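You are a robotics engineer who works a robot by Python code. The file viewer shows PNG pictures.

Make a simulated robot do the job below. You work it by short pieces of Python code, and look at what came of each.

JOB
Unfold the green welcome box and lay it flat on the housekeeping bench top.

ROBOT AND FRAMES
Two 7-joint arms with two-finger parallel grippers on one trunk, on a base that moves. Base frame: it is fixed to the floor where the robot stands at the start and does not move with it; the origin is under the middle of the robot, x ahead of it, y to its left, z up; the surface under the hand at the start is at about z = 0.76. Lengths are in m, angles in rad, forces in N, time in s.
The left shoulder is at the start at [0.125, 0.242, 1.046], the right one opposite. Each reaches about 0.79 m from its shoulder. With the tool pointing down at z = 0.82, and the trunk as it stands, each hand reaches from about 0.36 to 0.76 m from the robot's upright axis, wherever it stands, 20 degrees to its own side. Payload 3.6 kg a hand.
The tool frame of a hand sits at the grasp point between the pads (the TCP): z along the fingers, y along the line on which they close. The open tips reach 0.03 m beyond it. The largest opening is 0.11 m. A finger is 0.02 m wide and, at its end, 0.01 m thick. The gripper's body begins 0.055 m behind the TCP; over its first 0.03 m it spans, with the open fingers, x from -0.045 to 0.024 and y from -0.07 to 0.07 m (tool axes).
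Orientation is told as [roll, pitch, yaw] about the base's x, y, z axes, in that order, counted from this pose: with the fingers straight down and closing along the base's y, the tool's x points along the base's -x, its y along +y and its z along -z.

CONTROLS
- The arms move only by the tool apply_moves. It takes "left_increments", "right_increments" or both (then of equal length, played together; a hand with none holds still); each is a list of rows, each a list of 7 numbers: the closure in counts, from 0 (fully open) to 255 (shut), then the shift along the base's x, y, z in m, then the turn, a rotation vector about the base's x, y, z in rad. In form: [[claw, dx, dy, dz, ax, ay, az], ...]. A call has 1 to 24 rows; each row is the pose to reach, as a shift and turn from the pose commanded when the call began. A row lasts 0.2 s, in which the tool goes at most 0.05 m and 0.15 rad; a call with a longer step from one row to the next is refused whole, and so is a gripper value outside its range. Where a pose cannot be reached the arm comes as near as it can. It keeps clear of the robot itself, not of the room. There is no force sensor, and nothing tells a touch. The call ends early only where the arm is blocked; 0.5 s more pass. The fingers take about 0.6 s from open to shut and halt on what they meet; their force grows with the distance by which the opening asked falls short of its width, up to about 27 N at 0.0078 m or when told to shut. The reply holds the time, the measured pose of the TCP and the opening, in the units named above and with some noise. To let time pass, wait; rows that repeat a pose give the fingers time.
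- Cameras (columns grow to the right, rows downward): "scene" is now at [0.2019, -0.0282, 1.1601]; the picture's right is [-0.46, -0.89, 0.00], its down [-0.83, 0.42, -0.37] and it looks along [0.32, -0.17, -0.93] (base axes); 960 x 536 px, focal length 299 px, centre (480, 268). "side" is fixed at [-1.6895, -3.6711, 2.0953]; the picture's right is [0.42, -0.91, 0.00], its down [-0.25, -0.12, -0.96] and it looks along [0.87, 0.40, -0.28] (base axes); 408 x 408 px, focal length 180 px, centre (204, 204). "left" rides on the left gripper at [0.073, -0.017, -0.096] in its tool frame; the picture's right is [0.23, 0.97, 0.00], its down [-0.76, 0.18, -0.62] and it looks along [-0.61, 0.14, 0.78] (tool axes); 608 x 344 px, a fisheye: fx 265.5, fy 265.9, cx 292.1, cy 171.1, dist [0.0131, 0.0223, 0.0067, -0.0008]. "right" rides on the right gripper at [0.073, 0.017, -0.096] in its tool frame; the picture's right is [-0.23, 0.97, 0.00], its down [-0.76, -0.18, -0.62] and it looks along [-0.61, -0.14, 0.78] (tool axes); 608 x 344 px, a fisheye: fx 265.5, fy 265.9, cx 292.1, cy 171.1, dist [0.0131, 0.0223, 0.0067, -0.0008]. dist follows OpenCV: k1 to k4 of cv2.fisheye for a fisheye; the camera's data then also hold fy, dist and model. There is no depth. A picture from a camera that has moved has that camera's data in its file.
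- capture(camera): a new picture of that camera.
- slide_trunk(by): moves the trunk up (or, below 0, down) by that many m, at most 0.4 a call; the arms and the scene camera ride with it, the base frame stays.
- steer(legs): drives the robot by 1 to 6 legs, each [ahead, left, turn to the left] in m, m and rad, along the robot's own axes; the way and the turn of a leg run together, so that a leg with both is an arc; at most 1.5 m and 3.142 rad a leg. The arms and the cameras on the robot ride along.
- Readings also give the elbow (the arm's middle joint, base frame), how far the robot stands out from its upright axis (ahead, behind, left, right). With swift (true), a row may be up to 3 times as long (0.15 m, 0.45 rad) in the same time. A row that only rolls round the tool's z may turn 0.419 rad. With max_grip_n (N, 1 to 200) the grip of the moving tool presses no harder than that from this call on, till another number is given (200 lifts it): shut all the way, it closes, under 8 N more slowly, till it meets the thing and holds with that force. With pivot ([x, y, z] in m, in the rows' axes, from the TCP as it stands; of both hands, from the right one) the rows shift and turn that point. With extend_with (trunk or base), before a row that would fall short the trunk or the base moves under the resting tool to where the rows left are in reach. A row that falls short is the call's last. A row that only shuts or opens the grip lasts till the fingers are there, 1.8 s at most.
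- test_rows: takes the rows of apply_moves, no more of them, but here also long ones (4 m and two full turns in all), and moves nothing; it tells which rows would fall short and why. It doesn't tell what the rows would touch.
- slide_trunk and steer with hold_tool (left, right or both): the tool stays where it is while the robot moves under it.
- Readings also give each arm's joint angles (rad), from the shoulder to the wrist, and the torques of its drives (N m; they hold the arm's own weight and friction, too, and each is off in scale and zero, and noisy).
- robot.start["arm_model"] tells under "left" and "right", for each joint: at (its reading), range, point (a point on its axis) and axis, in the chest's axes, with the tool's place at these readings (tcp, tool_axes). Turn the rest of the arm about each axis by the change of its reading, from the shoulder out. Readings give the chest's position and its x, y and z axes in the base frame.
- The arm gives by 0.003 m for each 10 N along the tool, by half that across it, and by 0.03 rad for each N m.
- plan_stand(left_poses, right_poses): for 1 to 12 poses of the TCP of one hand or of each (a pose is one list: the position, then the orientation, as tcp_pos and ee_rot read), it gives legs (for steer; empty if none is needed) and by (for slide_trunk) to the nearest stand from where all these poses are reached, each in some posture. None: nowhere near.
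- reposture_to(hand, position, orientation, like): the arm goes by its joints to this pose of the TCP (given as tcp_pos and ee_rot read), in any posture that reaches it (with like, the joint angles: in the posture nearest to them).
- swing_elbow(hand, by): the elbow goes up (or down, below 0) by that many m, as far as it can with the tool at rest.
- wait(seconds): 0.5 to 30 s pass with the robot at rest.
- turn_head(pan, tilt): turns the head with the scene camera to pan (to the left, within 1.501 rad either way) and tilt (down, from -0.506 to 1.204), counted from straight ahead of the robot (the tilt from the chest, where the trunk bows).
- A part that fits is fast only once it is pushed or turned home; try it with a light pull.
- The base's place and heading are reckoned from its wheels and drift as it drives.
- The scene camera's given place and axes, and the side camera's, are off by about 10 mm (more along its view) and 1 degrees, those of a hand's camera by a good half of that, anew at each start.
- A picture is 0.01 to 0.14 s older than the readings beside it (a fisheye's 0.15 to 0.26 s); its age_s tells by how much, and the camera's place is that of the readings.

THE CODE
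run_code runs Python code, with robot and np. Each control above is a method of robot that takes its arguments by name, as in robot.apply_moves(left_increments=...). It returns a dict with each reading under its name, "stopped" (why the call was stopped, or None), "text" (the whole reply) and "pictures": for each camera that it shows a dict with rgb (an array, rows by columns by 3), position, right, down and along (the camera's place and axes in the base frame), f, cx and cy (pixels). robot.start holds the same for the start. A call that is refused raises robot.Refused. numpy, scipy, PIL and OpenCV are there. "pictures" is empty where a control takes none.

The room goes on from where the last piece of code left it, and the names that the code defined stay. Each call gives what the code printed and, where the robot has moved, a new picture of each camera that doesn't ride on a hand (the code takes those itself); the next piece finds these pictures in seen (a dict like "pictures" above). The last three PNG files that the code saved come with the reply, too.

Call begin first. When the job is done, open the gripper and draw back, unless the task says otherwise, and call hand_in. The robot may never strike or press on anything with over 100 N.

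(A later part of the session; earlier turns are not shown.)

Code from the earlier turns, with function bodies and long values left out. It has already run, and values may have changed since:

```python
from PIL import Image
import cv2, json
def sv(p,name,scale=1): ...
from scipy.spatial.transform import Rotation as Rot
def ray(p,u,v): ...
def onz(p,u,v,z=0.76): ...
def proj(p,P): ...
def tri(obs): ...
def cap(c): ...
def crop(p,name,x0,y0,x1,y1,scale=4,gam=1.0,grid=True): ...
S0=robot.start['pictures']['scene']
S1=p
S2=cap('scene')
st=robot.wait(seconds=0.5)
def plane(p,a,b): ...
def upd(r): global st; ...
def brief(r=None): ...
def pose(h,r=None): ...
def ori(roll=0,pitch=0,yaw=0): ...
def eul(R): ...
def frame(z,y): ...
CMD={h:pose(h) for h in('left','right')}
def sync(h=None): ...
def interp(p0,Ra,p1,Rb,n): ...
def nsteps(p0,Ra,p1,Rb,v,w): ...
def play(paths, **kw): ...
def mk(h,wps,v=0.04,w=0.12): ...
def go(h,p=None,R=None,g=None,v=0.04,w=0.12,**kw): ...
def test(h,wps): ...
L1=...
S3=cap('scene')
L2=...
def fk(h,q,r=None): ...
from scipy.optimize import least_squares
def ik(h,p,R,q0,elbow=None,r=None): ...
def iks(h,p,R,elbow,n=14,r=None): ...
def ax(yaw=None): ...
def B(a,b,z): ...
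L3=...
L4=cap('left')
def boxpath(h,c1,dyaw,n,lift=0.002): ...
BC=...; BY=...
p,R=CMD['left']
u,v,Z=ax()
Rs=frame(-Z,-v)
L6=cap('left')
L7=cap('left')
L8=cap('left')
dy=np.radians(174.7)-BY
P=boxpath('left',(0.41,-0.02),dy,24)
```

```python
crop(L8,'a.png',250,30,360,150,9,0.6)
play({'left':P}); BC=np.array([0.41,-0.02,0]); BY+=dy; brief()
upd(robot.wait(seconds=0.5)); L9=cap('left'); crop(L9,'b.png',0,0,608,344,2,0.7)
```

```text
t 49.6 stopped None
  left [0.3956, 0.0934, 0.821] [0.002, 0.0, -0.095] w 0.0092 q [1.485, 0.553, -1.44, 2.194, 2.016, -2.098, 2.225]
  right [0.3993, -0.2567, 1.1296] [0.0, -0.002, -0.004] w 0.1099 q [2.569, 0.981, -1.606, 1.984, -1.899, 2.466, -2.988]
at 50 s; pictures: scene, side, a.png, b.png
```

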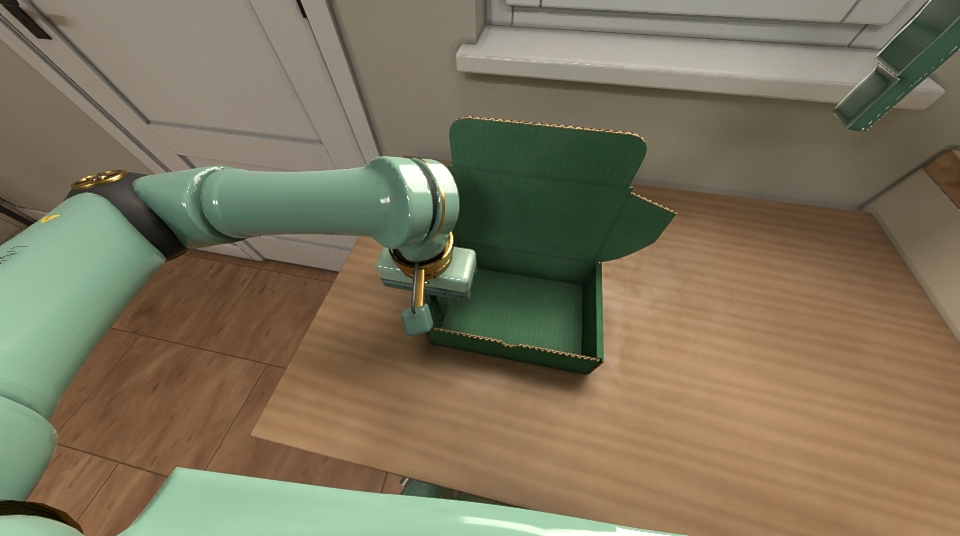

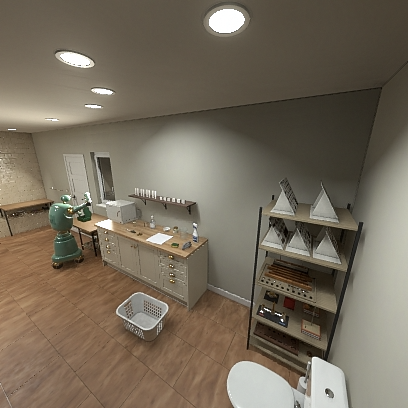

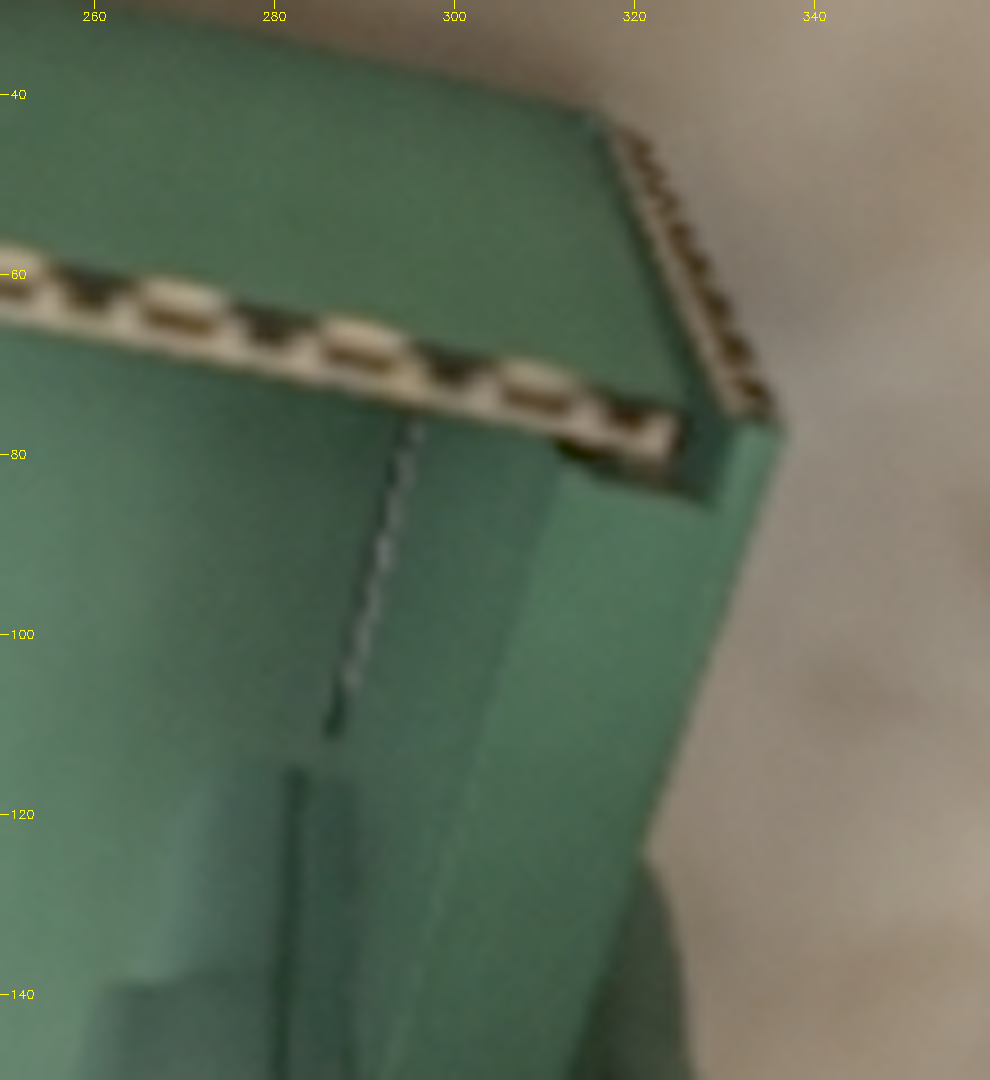

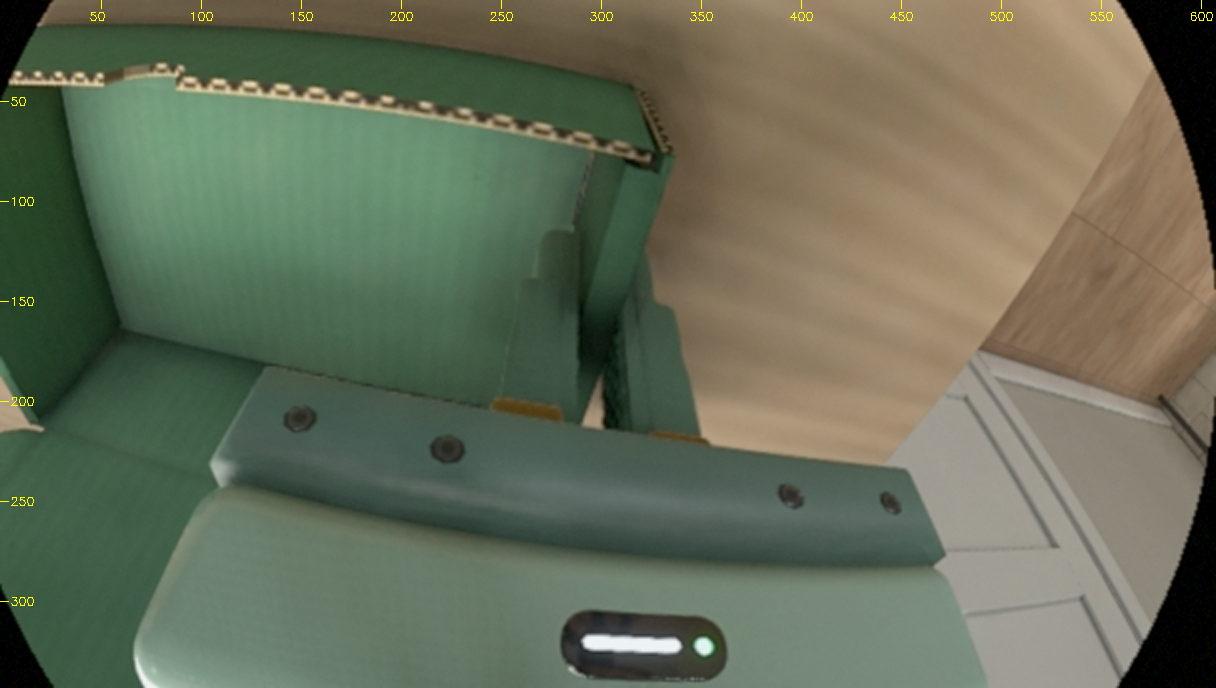

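```python
go('left',g=170)
p,R=CMD['left']; go('left',p+[0,0,0.10]); go('left',[0.38,0.16,0.97])
upd(robot.steer(legs=[[-0.07,0,0]])); sync(); brief(); print(st['robot x, y, heading'],st['chest position'])
sol=iks('right',[0.34,-0.26,1.05],ori(0,0,0),[0.2,-0.46,1.2]); print(sol)
```

```text
dev left [ 0.0025 -0.0035 -0.0011] 0.004
t 54.4 stopped None
  left [0.311, 0.1577, 0.9689] [0.0, 0.004, -0.096] w 0.036 q [1.906, 0.777, -1.323, 2.32, 2.587, -2.185, 2.246]
  right [0.3299, -0.2581, 1.1305] [0.0, -0.002, -0.004] w 0.1099 q [2.569, 0.981, -1.606, 1.984, -1.899, 2.466, -2.988]
[-0.0708, 0.001, -0.002] [0.024, 0.0001, 1.0802]
[(array([ 2.6031,  1.0408, -1.8846,  2.138 , -1.759 ,  2.0657, -2.7756]), array([ 0.1794, -0.4967,  1.1954])), (array([ 2.6031,  1.0409, -1.8845,  2.1378,  2.7782, -2.066 ,  1.7614]), array([ 0.1794, -0.4967,  1.1954]))]
at 54 s; pictures: scene, side
```

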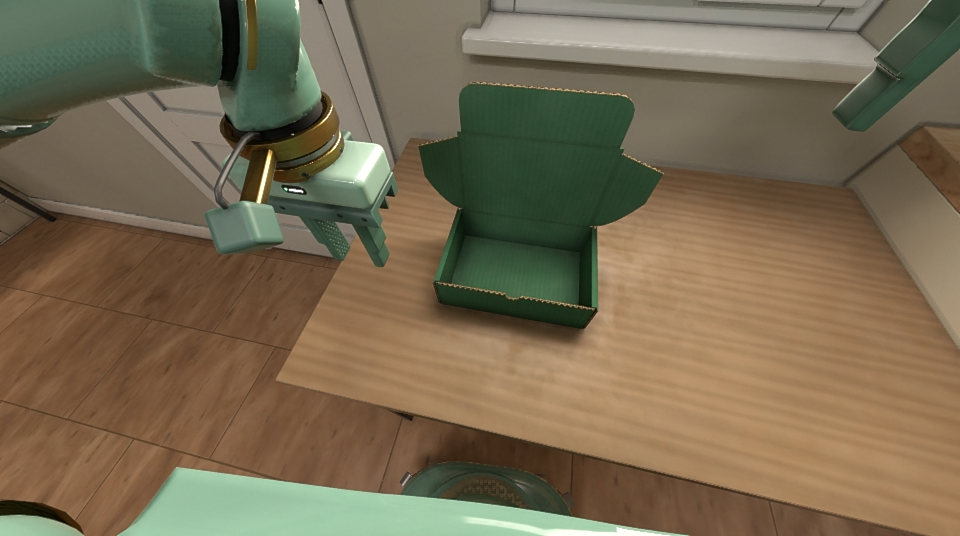

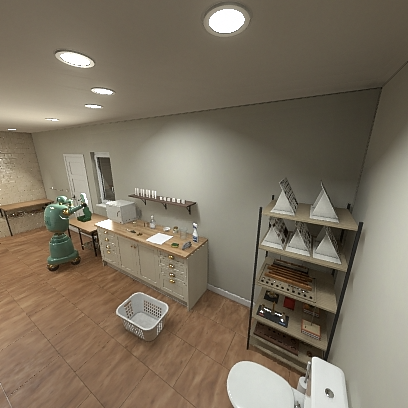

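```python
sol=iks('right',[0.33,-0.30,1.02],ori(0,0,0),[0.18,-0.48,1.15]); print(sol)
q=[s[0] for s in sol if s[0][4]>0][0]
r=upd(robot.reposture_to(hand='right',position=[0.33,-0.30,1.02],orientation=[0,0,0],like=[float(x) for x in q])); sync('right'); brief()
go('right',[0.36,-0.27,0.83],ori(0,0,0),g=255); brief()
R1=cap('right'); crop(R1,'a.png',0,0,608,344,2,0.7)
def tq(h,r=None): return np.array((r or st)[h+'_joint torques'])
for z in np.arange(0.806,0.779,-0.002):
    go('right',[0.36,-0.27,z],v=0.02)
    print(round(z,4),pose('right')[0],tq('right'))
    if pose('right')[0][2]-z>0.002: break
go('right',[0.36,-0.27,0.83])
```

```text
[(array([ 1.6648,  1.1315, -0.8622,  2.2087, -2.5511,  2.8386,  2.992 ]), array([ 0.1966, -0.5145,  1.0686])), (array([ 2.3839,  1.2179, -1.6995,  2.2086, -1.9649,  2.2079, -2.9057]), array([ 0.1598, -0.5243,  1.1429])), (array([ 2.3838,  1.2179, -1.6993,  2.2084,  2.7401, -2.2081,  1.799 ]), array([ 0.1597, -0.5243,  1.1429])), (array([-0.7562,  1.9237,  1.4411,  2.2085,  2.7406, -2.208 ,  1.799 ]), array([ 0.1598, -0.5243,  1.1429]))]
t 60.1 stopped None
  left [0.3107, 0.1577, 0.9692] [0.0, 0.004, -0.096] w 0.036 q [1.922, 0.777, -1.319, 2.321, 2.601, -2.187, 2.25]
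  right [0.3291, -0.3005, 1.0192] [0.002, -0.001, 0.004] w 0.1099 q [2.428, 1.218, -1.733, 2.211, 2.745, -2.196, 1.785]
  dev right [ 0.003   0.0016 -0.0003] 0.005
t 61.5 stopped None
  left [0.3107, 0.1576, 0.9694] [0.0, 0.002, -0.096] w 0.036 q [1.923, 0.777, -1.319, 2.321, 2.602, -2.187, 2.251]
  right [0.363, -0.2684, 0.8297] [-0.004, 0.002, -0.003] w 0.0002 q [1.861, 1.11, -1.785, 2.208, 1.979, -1.696, 1.623]
  dev right [ 0.0031  0.0027 -0.0008] 0.005
0.806 [ 0.3631 -0.2673  0.8052] [10.15 -0.24  6.58  0.63 -0.01  0.07 -0.03]
0.804 [ 0.3616 -0.2689  0.8038] [ 9.92 -0.21  6.83  0.4  -0.05  0.07 -0.04]
0.802 [ 0.3615 -0.2687  0.8018] [10.09  0.    6.93  0.74 -0.06  0.05 -0.01]
0.8 [ 0.3601 -0.2694  0.7989] [10.59  0.75  6.73  1.08 -0.01  0.01  0.07]
0.798 [ 0.3616 -0.2691  0.7976] [10.61  0.44  6.73  1.03  0.07 -0.03  0.03]
0.796 [ 0.3599 -0.268   0.7982] [10.39  0.09  6.66  0.68  0.    0.01  0.  ]
at 66 s; pictures: scene, side, a.png
```

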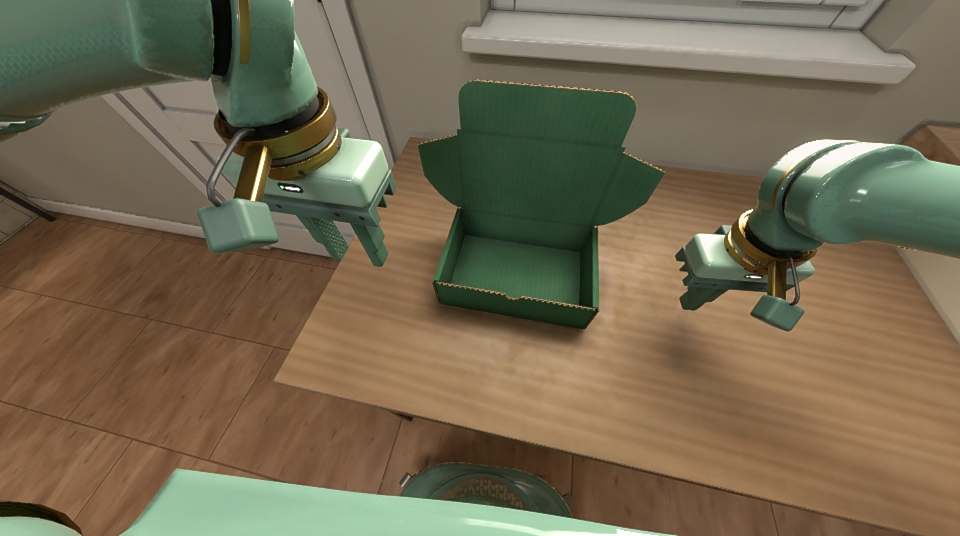

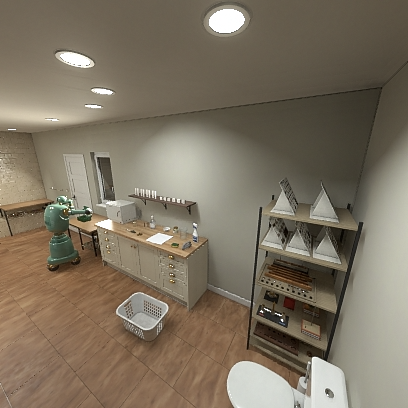

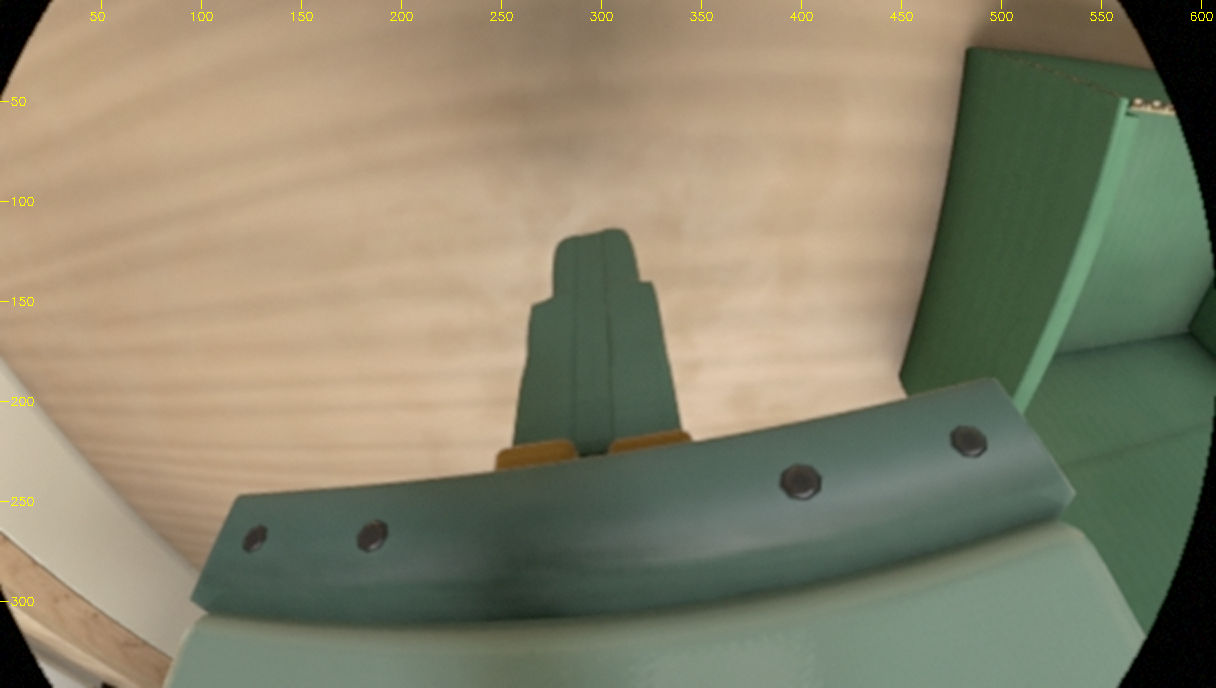

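```python
def jac(h,r=None):
    r=r or st; q=np.array(r[h+'_joint angles']); p,R,_=fk(h,q,r); J=np.zeros((6,7))
    for i in range(7):
        qq=q.copy();qq[i]+=1e-4;p2,R2,_=fk(h,qq,r);J[:3,i]=(p2-p)/1e-4;J[3:,i]=(R2*R.inv()).as_rotvec()/1e-4
    return J
WT=np.array([1,1,1,1,3,3,3.])
def force(h,t0,r=None):
    # force that the hand exerts, at the finger tips
    J=jac(h,r); z=pose(h,r)[1].as_matrix()[:,2]*0.025
    Jt=J[:3]+np.cross(J[3:].T,z).T
    return np.linalg.lstsq(Jt.T*WT[:,None],(tq(h,r)-t0)*WT,rcond=None)[0].round(1)
go('right',[0.36,-0.27,0.802]); go('right',[0.36,-0.27,0.80]); t0=tq('right')
for z in np.arange(0.797,0.775,-0.002):
    go('right',[0.36,-0.27,z],v=0.02); F=force('right',t0)
    print(round(z,4),pose('right')[0],tq('right'),F)
    if F[2]<-9 or pose('right')[0][2]-z>0.004: break
R2=cap('right'); crop(R2,'a.png',0,0,608,344,2,0.7)
go('right',[0.36,-0.27,0.83])
```

```text
0.797 [ 0.3612 -0.2696  0.797 ] [10.5  -0.06  6.77  0.63  0.    0.04 -0.04] [-0.  -0.   0.4]
0.795 [ 0.3609 -0.2698  0.7952] [10.18  0.89  6.63  1.14 -0.01  0.03  0.07] [-0.8 -0.8  0.6]
0.793 [ 0.3601 -0.269   0.793 ] [10.46  0.77  6.72  1.41 -0.02  0.05  0.01] [-0.9 -0.6  1.3]
0.791 [ 0.3608 -0.2704  0.7912] [10.41  0.14  6.65  0.84  0.02  0.05  0.02] [-0.4 -0.1  0.4]
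0.789 [ 0.3612 -0.2697  0.7896] [ 9.    0.51  6.05  0.63  0.    0.06 -0.01] [-0.4 -0.3 -3.1]
0.787 [ 0.3612 -0.2697  0.7896] [7.8  0.84 4.8  1.06 0.23 0.1  0.05] [-1.9 -0.4 -5.7]
  dev right [0.0012 0.0003 0.0046] 0.002
0.785 [ 0.3612 -0.2697  0.7896] [ 6.95 -0.44  4.34 -0.14 -0.29  0.34 -0.01] [  2.2   1.4 -12.3]
at 72 s; pictures: scene, side, a.png
```

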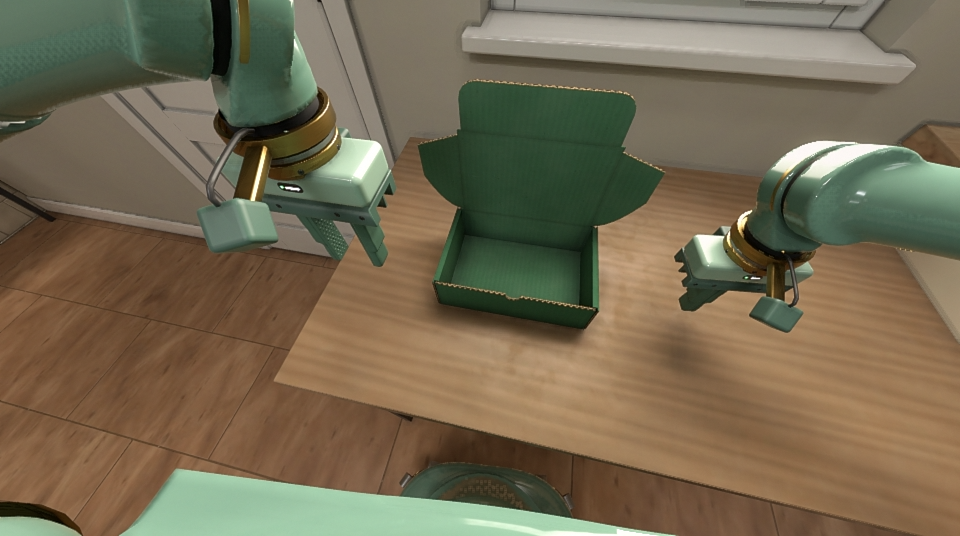

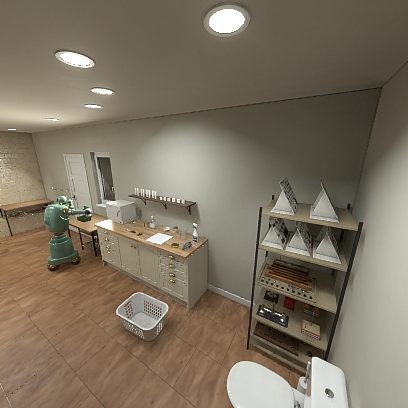

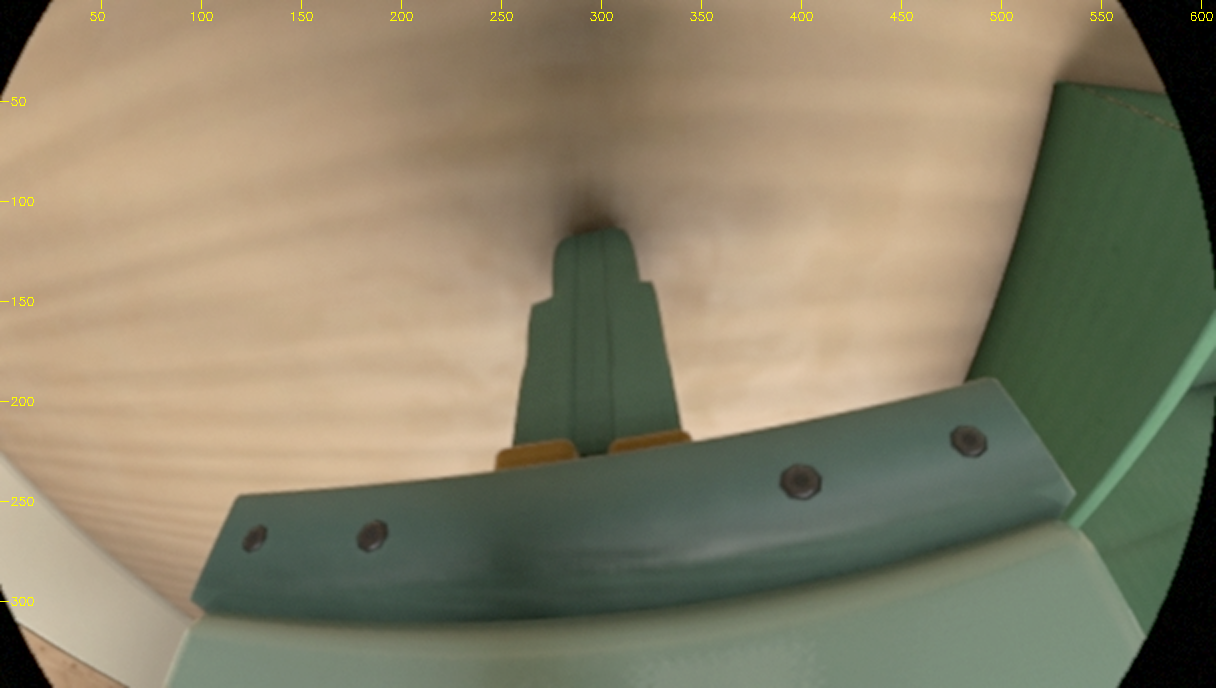

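```python
O=np.array([0.3377,-0.0088,0.76]); YAW=np.radians(-5.3)
def E():
    return np.array([np.cos(YAW),np.sin(YAW),0]),np.array([-np.sin(YAW),np.cos(YAW),0]),np.array([0,0,1.])
def W(a,b,c):
    e1,e2,Z=E(); return O+a*e1+b*e2+c*Z
def toB(P):
    e1,e2,Z=E(); return (np.array(P)-O)@np.stack([e1,e2,Z],1)
def both(l,r_,v=0.04,w=0.12,**kw):
    A=mk('left',l,v,w);Bq=mk('right',r_,v,w);n=max(len(A),len(Bq))
    A+= [A[-1]]*(n-len(A));Bq+=[Bq[-1]]*(n-len(Bq))
    return play({'left':A,'right':Bq},**kw)
def wait(t=0.5): return upd(robot.wait(seconds=t))
go('right',[0.36,-0.27,0.95])
both([(W(0.02,0.13,0.19),ori(0,0.1,YAW-0.6),255)],[(W(0.02,-0.13,0.19),ori(0,0.1,YAW+0.6),255)]); wait(); brief()
La=cap('left'); Ra=cap('right'); Sa=cap('scene'); sta=st
crop(La,'a.png',0,0,608,260,2.5,0.65); crop(Ra,'b.png',0,0,608,260,2.5,0.65); crop(Sa,'c.png',400,170,680,340,5,0.65)
```

```text
dev right [0.0026 0.0009 0.0027] 0.009
t 75.2 stopped None
  left [0.3712, 0.1197, 0.9505] [0.001, 0.1, -0.693] w 0.0004 q [1.826, 0.562, -1.349, 2.005, 2.594, -2.337, 1.641]
  right [0.3477, -0.1389, 0.9523] [-0.002, 0.106, 0.501] w 0.0002 q [2.103, 0.668, -1.648, 2.117, 2.52, -1.957, 1.576]
at 75 s; pictures: scene, side, a.png, b.png, c.png
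```

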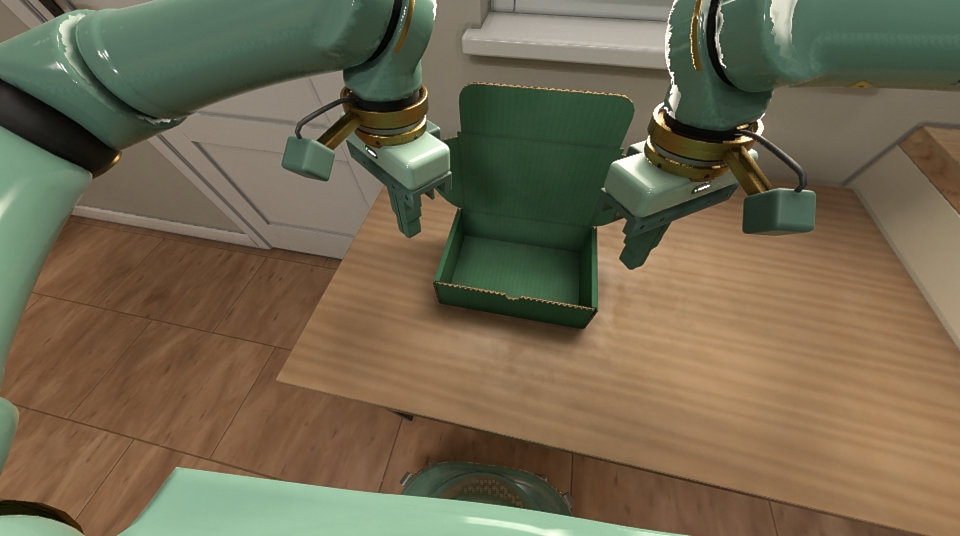

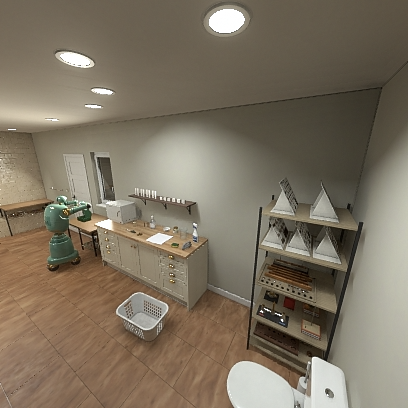

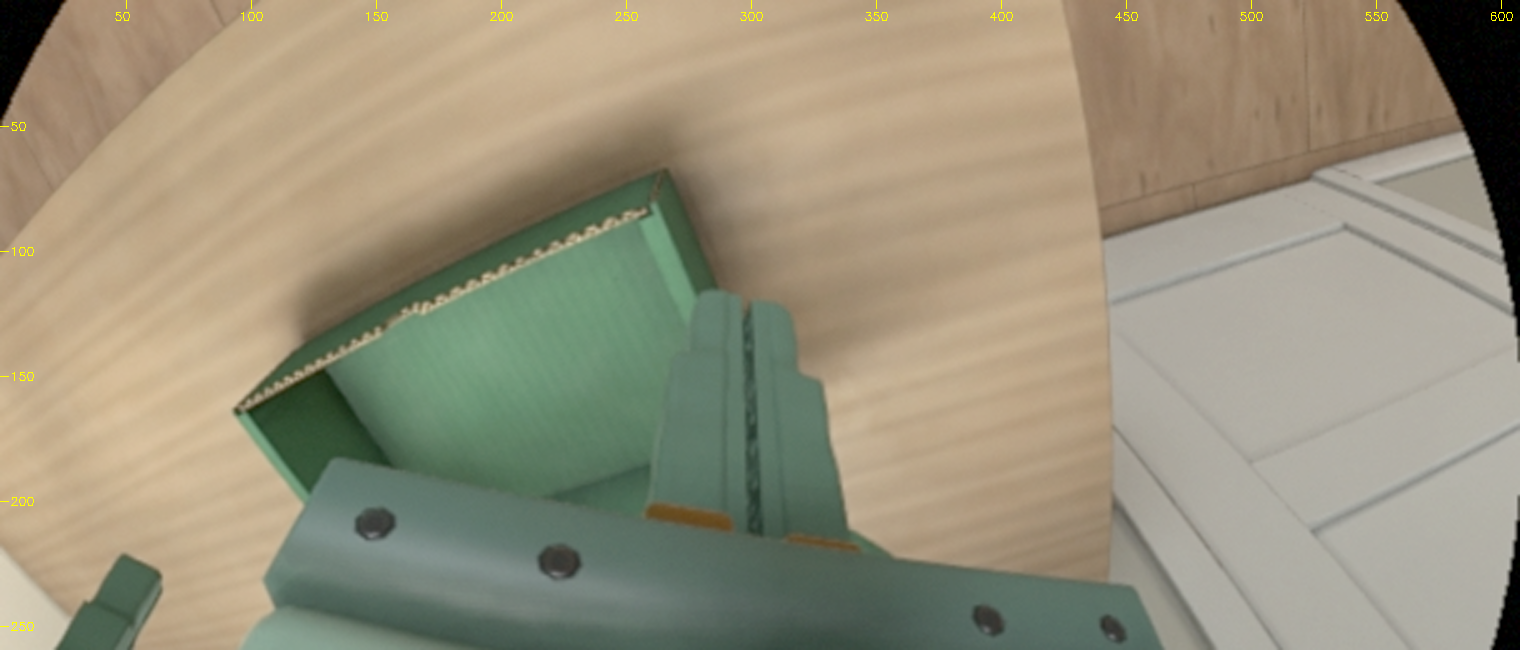

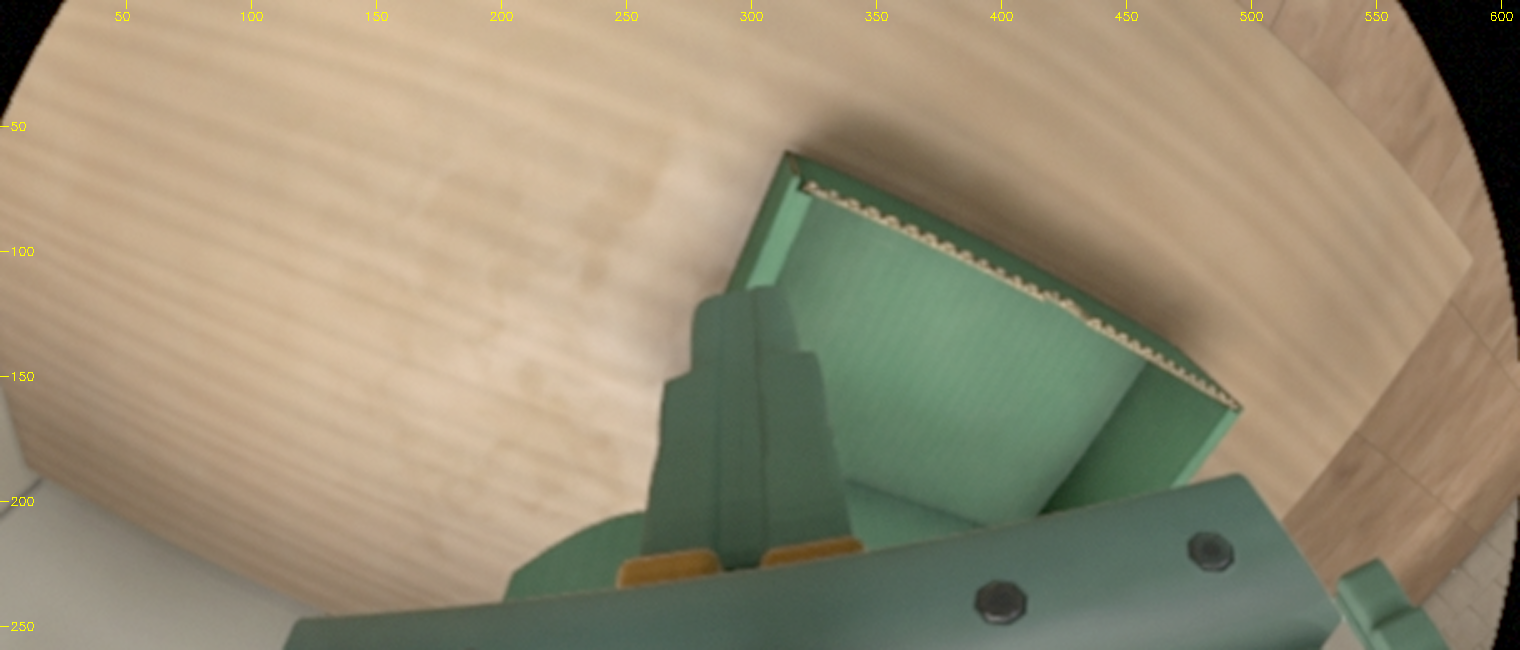

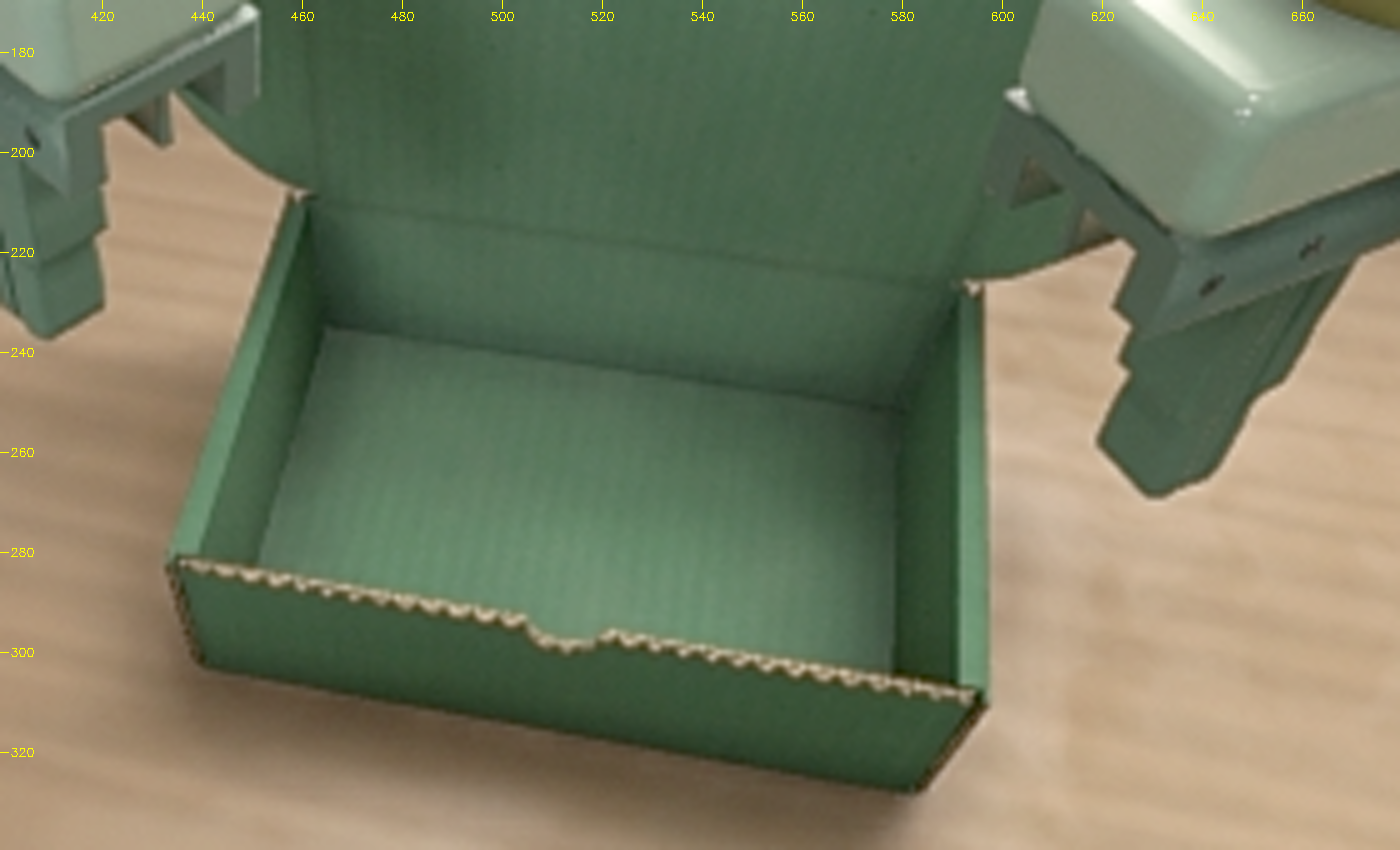

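```python
def corr(p,x):
    M=np.stack([p['right'],p['down'],p['along']],1); U,_,Vt=np.linalg.svd(M); M=U@Vt
    q=dict(p); q['position']=np.array(p['position'])+M@x[:3]; M2=M@Rot.from_rotvec(x[3:]).as_matrix()
    q['right'],q['down'],q['along']=M2.T; return q
def toolcam(h):
    p={'left':La,'right':Ra}[h]; t,R=pose(h,sta); Rm=R.as_matrix(); q={k:v for k,v in p.items() if k!='rgb'}
    q['position']=Rm.T@(p['position']-t)
    for k in('right','down','along'): q[k]=Rm.T@p[k]
    return q
TC={h:toolcam(h) for h in('left','right')}
# corner code: (a:0/1, b:+1/-1, c:0/1, inner)
obs=[(L1,'left',0,(0,-1,1,0),345.5,106),(L2,'left',0,(0,-1,1,0),295.5,108.5),(L4,'left',0,(0,-1,1,0),336,11),
(L2,'left',0,(0,1,1,0),128.5,122.5),(L3,'left',0,(0,1,1,0),271,137),(L4,'left',0,(0,1,1,0),265.5,196.5),
(L1,'left',0,(1,1,1,0),182,18.5),(L2,'left',0,(1,1,1,0),105.5,15),(L3,'left',0,(1,1,1,0),172.5,119.5),(L1,'left',0,(1,-1,1,0),348,8),
(L1,'left',0,(0,1,0,1),210,100.5),(L2,'left',0,(0,1,0,1),151.5,105),(L1,'left',0,(0,-1,0,1),333.5,94.5),(L1,'left',0,(1,1,0,1),201.5,19.5),(L2,'left',0,(1,1,0,1),137,16),
(S1,'scene',0,(1,1,0,0),575,337.5),(S2,'scene',0,(1,1,0,0),543.5,280),(S2,'scene',0,(1,-1,0,0),461,292.5),(S3,'scene',0,(1,1,0,0),559,257.5),(S3,'scene',0,(1,-1,0,0),449.5,273.5),(S0,'scene',0,(1,1,0,0),437,166),(S0,'scene',0,(1,-1,0,0),317,250),
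(L6,'left',1,(0,-1,1,0),86,103),(L6,'left',1,(0,1,1,0),355,152),(L6,'left',1,(0,-1,0,0),124,75),(L6,'left',1,(0,1,0,0),342,113),(L7,'left',1,(0,1,1,0),315,116),(L7,'left',1,(0,1,0,0),308.5,79),(L7,'left',1,(0,-1,1,0),7,68),(L7,'left',1,(0,-1,0,0),65,43.5),
(Sa,'scene',2,(0,1,0,0),439.5,302.3),(Sa,'scene',2,(0,1,1,0),432.9,281.9),(Sa,'scene',2,(0,-1,1,0),597.5,310.5),(Sa,'scene',2,(0,-1,0,0),583.5,328.1),(Sa,'scene',2,(1,1,1,0),457.1,208.2),(Sa,'scene',2,(1,-1,1,0),596.3,227),(Sa,'scene',2,(1,1,0,1),464.7,234.5),(Sa,'scene',2,(1,-1,0,1),578.9,251.1),
(La,'left',2,(0,1,0,0),266.3,66.7),(La,'left',2,(0,1,1,0),262.7,80.3),(La,'left',2,(0,-1,1,0),92.7,163.9),
(Ra,'right',2,(0,-1,0,0),313.5,59.9),(Ra,'right',2,(0,-1,1,0),316.7,70.3),(Ra,'right',2,(0,1,1,0),496.7,162.7),
(R1,'right',2,(0,-1,0,0),483.5,22.5),(R1,'right',2,(0,-1,1,0),560.5,48),(R1,'right',2,(1,-1,0,0),449.5,188.5),(R2,'right',2,(0,-1,0,0),527,41)]
tips=[('left',(0.01,0,0.0296),297.5,118.3),('left',(0.01,-0.055,0.0296),203.5,100),('left',(0.01,0.055,0.0296),385,139.5),('left',(0.01,-0.0268,0.0296),250.5,108.5),('left',(0.01,0.0268,0.0296),343.5,129),
('right',(0.01,0,0.0296),297.5,114.9),('right',(0.01,0.055,0.0296),398.5,97.5),('right',(0.01,-0.055,0.0296),200,139)]
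ci={'left':0,'right':6,'scene':12}
def cpt(x,s,c):
    hl,D,H=x[18:21]; ox,oy,yw=x[21+3*s:24+3*s]
    a=c[0]*D+(0.003*(1-2*c[0]) if c[3] else 0); b=c[1]*(hl-(0.010 if c[3] else 0)); z=0.76+c[2]*H+(0.003 if c[3] else 0)
    return [ox+a*np.cos(yw)-b*np.sin(yw),oy+a*np.sin(yw)+b*np.cos(yw),z]
def res(x):
    e=[]
    for p,cam,s,c,uu,vv in obs: e+=list((proj(corr(p,x[ci[cam]:ci[cam]+6]),cpt(x,s,c))[0]-[uu,vv])/1.2)
    for h,P,uu,vv in tips: e+=list((proj(corr(TC[h],x[ci[h]:ci[h]+6]),P)[0]-[uu,vv])/2)
    e+=list(x[:18]/np.array(([0.004]*3+[0.008]*3)*2+[0.008]*3+[0.012]*3))
    return e
x0=np.array([0]*18+[0.112,0.146,0.065, 0.66,0.037,np.radians(195.3),0.455,0.073,np.radians(275.3),0.336,-0.009,YAW])
s=least_squares(res,x0,loss='soft_l1'); x=s.x
print(x[:18].reshape(3,6),x[18:21],x[21:].reshape(3,3),np.degrees(x[-1])); print(np.round(np.array(res(x))[:2*(len(obs)+len(tips))],1))
CC={k:x[i:i+6] for k,i in ci.items()}
```

```text
[[-0.002   0.0025 -0.0115 -0.0031 -0.0027 -0.0008]
 [-0.0024  0.0036  0.0035  0.0044 -0.0004  0.0001]
 [-0.0011 -0.001  -0.0036  0.0023 -0.0094  0.0065]] [0.1171 0.1494 0.0687] [[ 0.6595  0.0329  3.4012]
 [ 0.4552  0.0734  4.793 ]
 [ 0.3373 -0.0141 -0.095 ]] -5.440669406073236
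[-0.8  1.3  0.4 -0.2  0.2 -1.5 -1.  -0.7  0.7  0.1  0.2 -0.  -0.4 -0.3 -0.3 -1.8  1.4  0.1 -0.6  0.2  0.5  0.3  0.8 -0.2 -1.9  0.5 -0.1  0.2  0.1 -2.   0.5
  0.5 -0.1 -0.2 -0.4 -0.3  0.6  0.1  0.4 -0.1  0.5 -1.  -0.4 -0.1  0.4 -0.4  0.4 -0.4  1.  -0.4  0.3  0.8 -0.7  0.   0.1 -0.2 -0.1  0.7 -0.8  0.1 -0.2  0.4
  0.4  0.2 -0.3 -0.9 -0.2 -0.2 -0.   0.3 -0.5  0.4 -0.2  0.2 -0.   0.3  0.3  0.  -0.9  0.5  0.4  1.3  0.1 -0.5  0.7  0.7  0.3  0.2 -1.2 -0.3  0.1  1.3 -1.2
 -0.5  0.6 -1.9  0.2  0.4  0.1  0.7 -0.6 -0.2  0.6  0.7 -0.7 -0.1 -0.8  0.7  0.2  0.2  0.3 -0.4]
at 75 s; pictures: none, as the robot has not moved
```

```python
def cap(c): return corr(robot.capture(camera=c)['pictures'][c],CC[c])
O=np.array([0.3373,-0.0141,0.76]); YAW=-0.095; HL,DD,HH=0.117,0.149,0.068
upd(robot.steer(legs=[[-0.05,0,0]])); sync(); print(st['robot x, y, heading'],st['stands out'])
def overlay(p,lines,col=(255,0,0)):
    q=dict(p); q['lines']=[(proj(p,np.linspace(a,b,12)),col) for a,b in lines]; return q
def crop(p,name,x0=0,y0=0,x1=608,y1=344,scale=2,gam=0.7,grid=True):
    a=p['rgb'][y0:y1,x0:x1].astype(float)/255
    a=(255*a**gam).astype(np.uint8)
    a=cv2.resize(a,None,fx=scale,fy=scale,interpolation=cv2.INTER_CUBIC)
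    for L,col in p.get('lines',[]):
        cv2.polylines(a,[(((L-[x0,y0]+.5)*scale)*8).astype(np.int32)],False,col,1,cv2.LINE_AA,3)
    if grid:
        s_=20 if (x1-x0)<350 else 50
        for x in range((x0//s_+1)*s_,x1,s_):
            X=int((x-x0+.5)*scale); cv2.line(a,(X,0),(X,8),(255,255,0),1); cv2.putText(a,str(x),(X-12,20),0,0.4,(255,255,0),1)
        for y in range((y0//s_+1)*s_,y1,s_):
            Y=int((y-y0+.5)*scale); cv2.line(a,(0,Y),(8,Y),(255,255,0),1); cv2.putText(a,str(y),(10,Y+4),0,0.4,(255,255,0),1)
    if name: Image.fromarray(a).save(name)
    return a
def boxlines():
    c=[(0,HL),(DD,HL),(DD,-HL),(0,-HL)]
    return [(W(*c[i],HH),W(*c[(i+1)%4],HH)) for i in range(4)]+[(W(*c[i],0),W(*c[i],HH)) for i in range(4)]+[(W(0,HL,0),W(0,-HL,0))]
e1,e2,Z=E(); tl=np.radians(25)
RLp=frame(-(np.sin(tl)*e2+np.cos(tl)*Z),e1); print(eul(RLp))
both([(W(0.0015,0.06,0.13),RLp,160)],[(W(0.0,-0.20,0.19),ori(0,0,YAW+1.2),255)]); wait(); brief()
crop(overlay(cap('left'),boxlines()),'a.png'); crop(overlay(cap('scene'),boxlines()),'b.png',380,130,680,330,4)
```

```text
[-0.12, 0.0004, 0.001] [0.516, 0.274, 0.449, 0.475]
[-0.     -0.4363 -1.6658]
  dev left [-0.0017 -0.001  -0.0028] 0.004
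t 79.7 stopped None
  left [0.343, 0.0458, 0.8882] [0.001, -0.434, -1.664] w 0.0407 q [1.094, 0.333, -0.716, 1.986, 2.126, -2.384, 0.478]
  right [0.3196, -0.2136, 0.9498] [-0.002, 0.002, 1.104] w 0.0002 q [1.936, 0.925, -1.463, 2.161, 2.44, -2.091, 0.853]
at 80 s; pictures: scene, side, a.png, b.png
```

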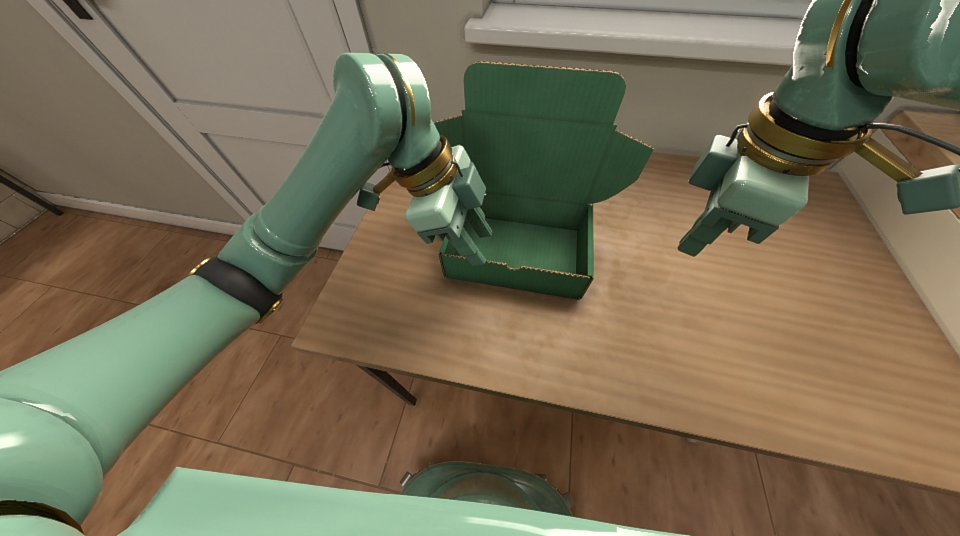

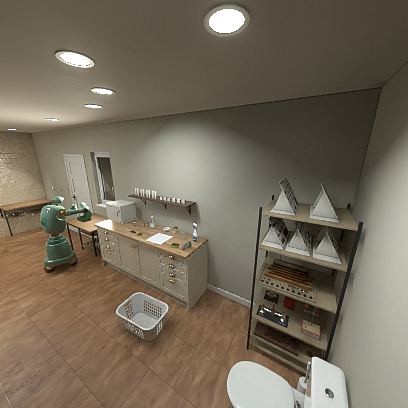

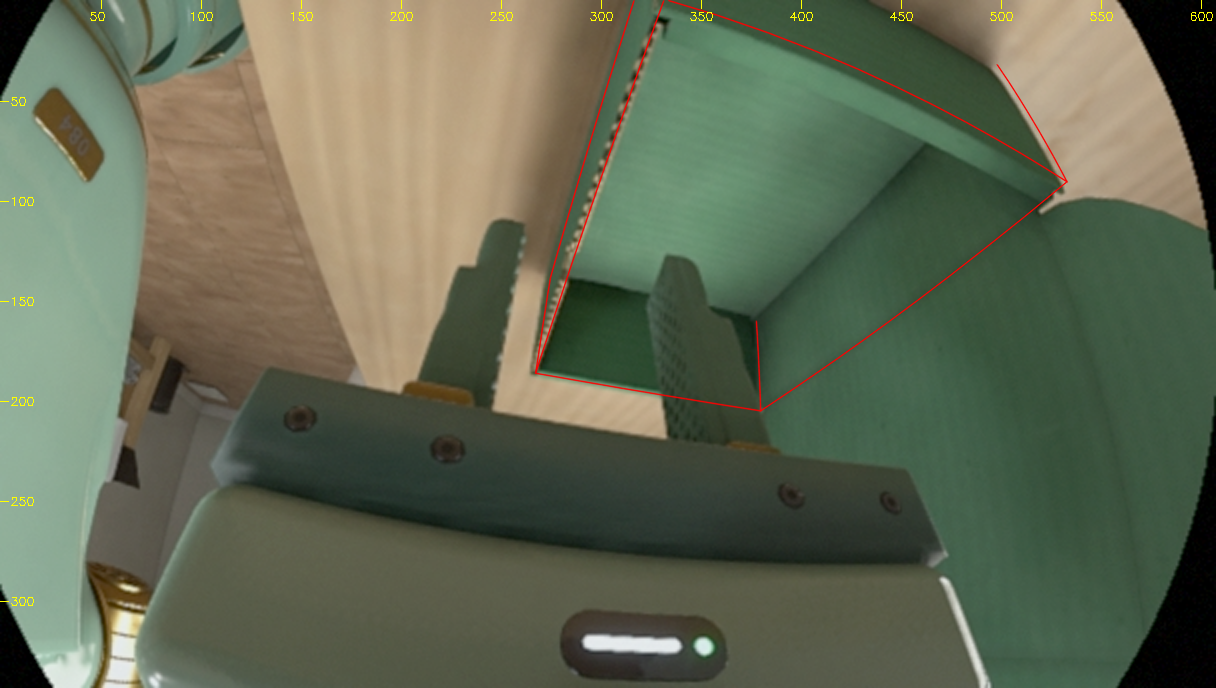

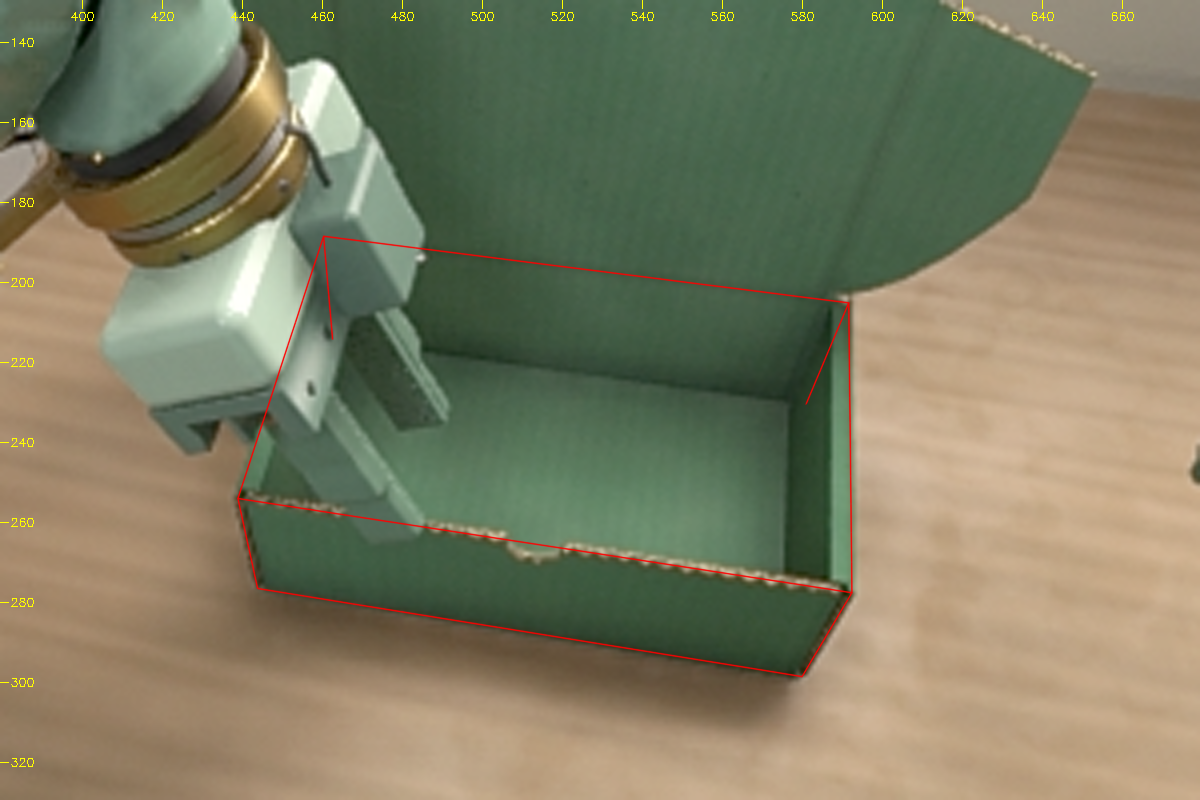

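```python
S=cap('scene')
print([toB(onz(S,*a)) for a in [(292,347),(600,416),(955,492),(700,157),(830,167)]])
print('table BL',toB(onz(corr(S3,CC['scene']),413.5,171)),toB(onz(corr(S3,CC['scene']),824,223)))
print(st['left_elbow'],st['right_elbow'])
upd(robot.swing_elbow(hand='left',by=0.08)); print(st['left_elbow'])
go('left',W(0.0015,0.04,0.062),RLp,v=0.02)
go('left',g=255,max_grip_n=15); wait(); brief()
```

```text
[array([-0.165 ,  0.3143,  0.    ]), array([-0.174 , -0.1457,  0.    ]), array([-0.1781, -0.5554,  0.    ]), array([ 0.4205, -0.3836,  0.    ]), array([ 0.4339, -0.6584,  0.    ])]
table BL [0.4264 0.3079 0.    ] [ 0.4224 -0.666   0.    ]
[0.2302, 0.3253, 0.8905] [0.1995, -0.4745, 1.1033]
[0.2483, 0.3807, 0.9641]
  dev left [-0.0017 -0.0021 -0.0036] 0.001
  dev left [-0.002  -0.0003 -0.0024] 0.004
t 85.1 stopped None
  left [0.3406, 0.0254, 0.8196] [-0.002, -0.434, -1.662] w 0.0025 q [1.225, 0.48, -1.119, 1.925, 1.82, -1.765, 0.15]
  right [0.3196, -0.2136, 0.9498] [-0.002, 0.002, 1.104] w 0.0002 q [1.936, 0.927, -1.463, 2.161, 2.44, -2.091, 0.853]
at 85 s; pictures: scene, side
```

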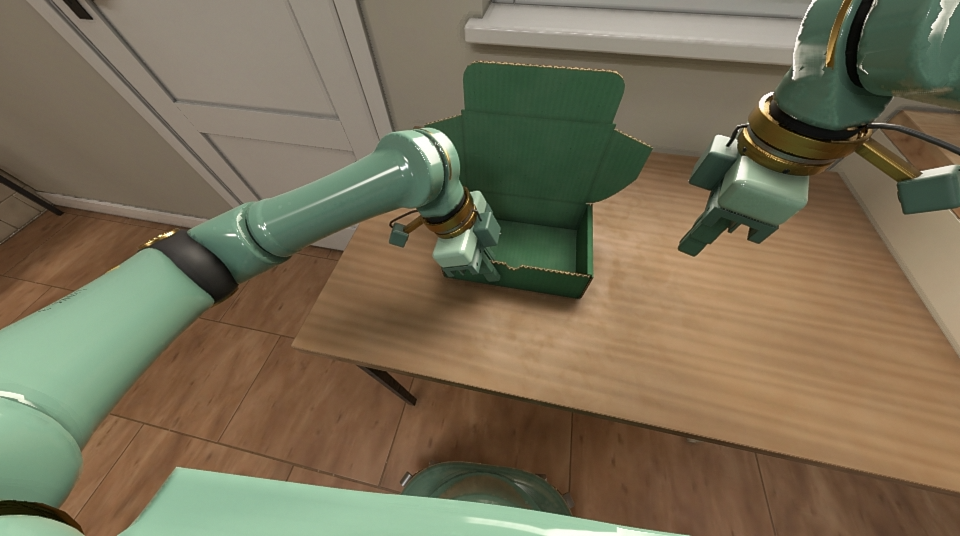

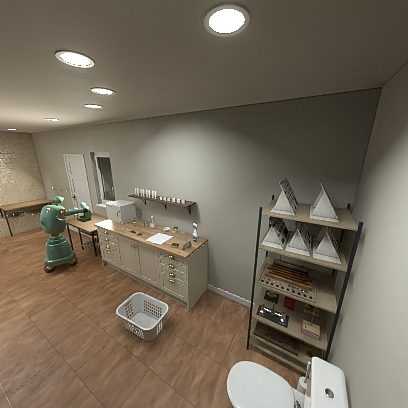

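```python
d=-0.05*e1-0.02*e2
go('left',CMD['left'][0]+d+[0,0,0.002],v=0.015); go('left',CMD['left'][0]-[0,0,0.002]); O=O+d; wait(); brief()
tl=np.radians(12)
RRp=frame(-(-np.sin(tl)*e2+np.cos(tl)*Z),-e1); print(eul(RRp))
def tipgo(h,P,R=None,**kw):
    R=R or CMD[h][1]; return go(h,np.array(P)-R.as_matrix()[:,2]*0.03,R,**kw)
def tcp(P,R): return np.array(P)-R.as_matrix()[:,2]*0.03
t=test('right',[(tcp(W(0.05,-0.06,0.13),RRp),RRp),(tcp(W(0.055,-0.035,0.003),RRp),RRp)])
if 'short' not in t:
    tipgo('right',W(0.05,-0.06,0.13),RRp); tipgo('right',W(0.055,-0.04,0.05),RRp,v=0.025); wait(); brief()
    crop(overlay(cap('right'),boxlines()),'a.png'); crop(overlay(cap('left'),boxlines()),'b.png')
```

```text
dev left [-0.0022 -0.0007 -0.0019] 0.004
t 87.4 stopped None
  left [0.2888, 0.0099, 0.8202] [0.003, -0.44, -1.667] w 0.0025 q [1.21, 0.485, -1.183, 2.105, 1.751, -1.752, 0.325]
  right [0.3196, -0.2136, 0.9498] [-0.002, 0.002, 1.104] w 0.0002 q [1.936, 0.927, -1.463, 2.161, 2.44, -2.091, 0.853]
[ 0.     -0.2094  1.4758]
every row is in reach
t 90.3 stopped None
  left [0.2888, 0.01, 0.8202] [0.003, -0.44, -1.667] w 0.0025 q [1.21, 0.485, -1.183, 2.105, 1.751, -1.752, 0.325]
  right [0.336, -0.0792, 0.8388] [0.002, -0.207, 1.474] w 0.0002 q [1.48, 0.597, -1.333, 2.033, 1.929, -1.841, 0.489]
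at 90 s; pictures: scene, side, a.png, b.png
```

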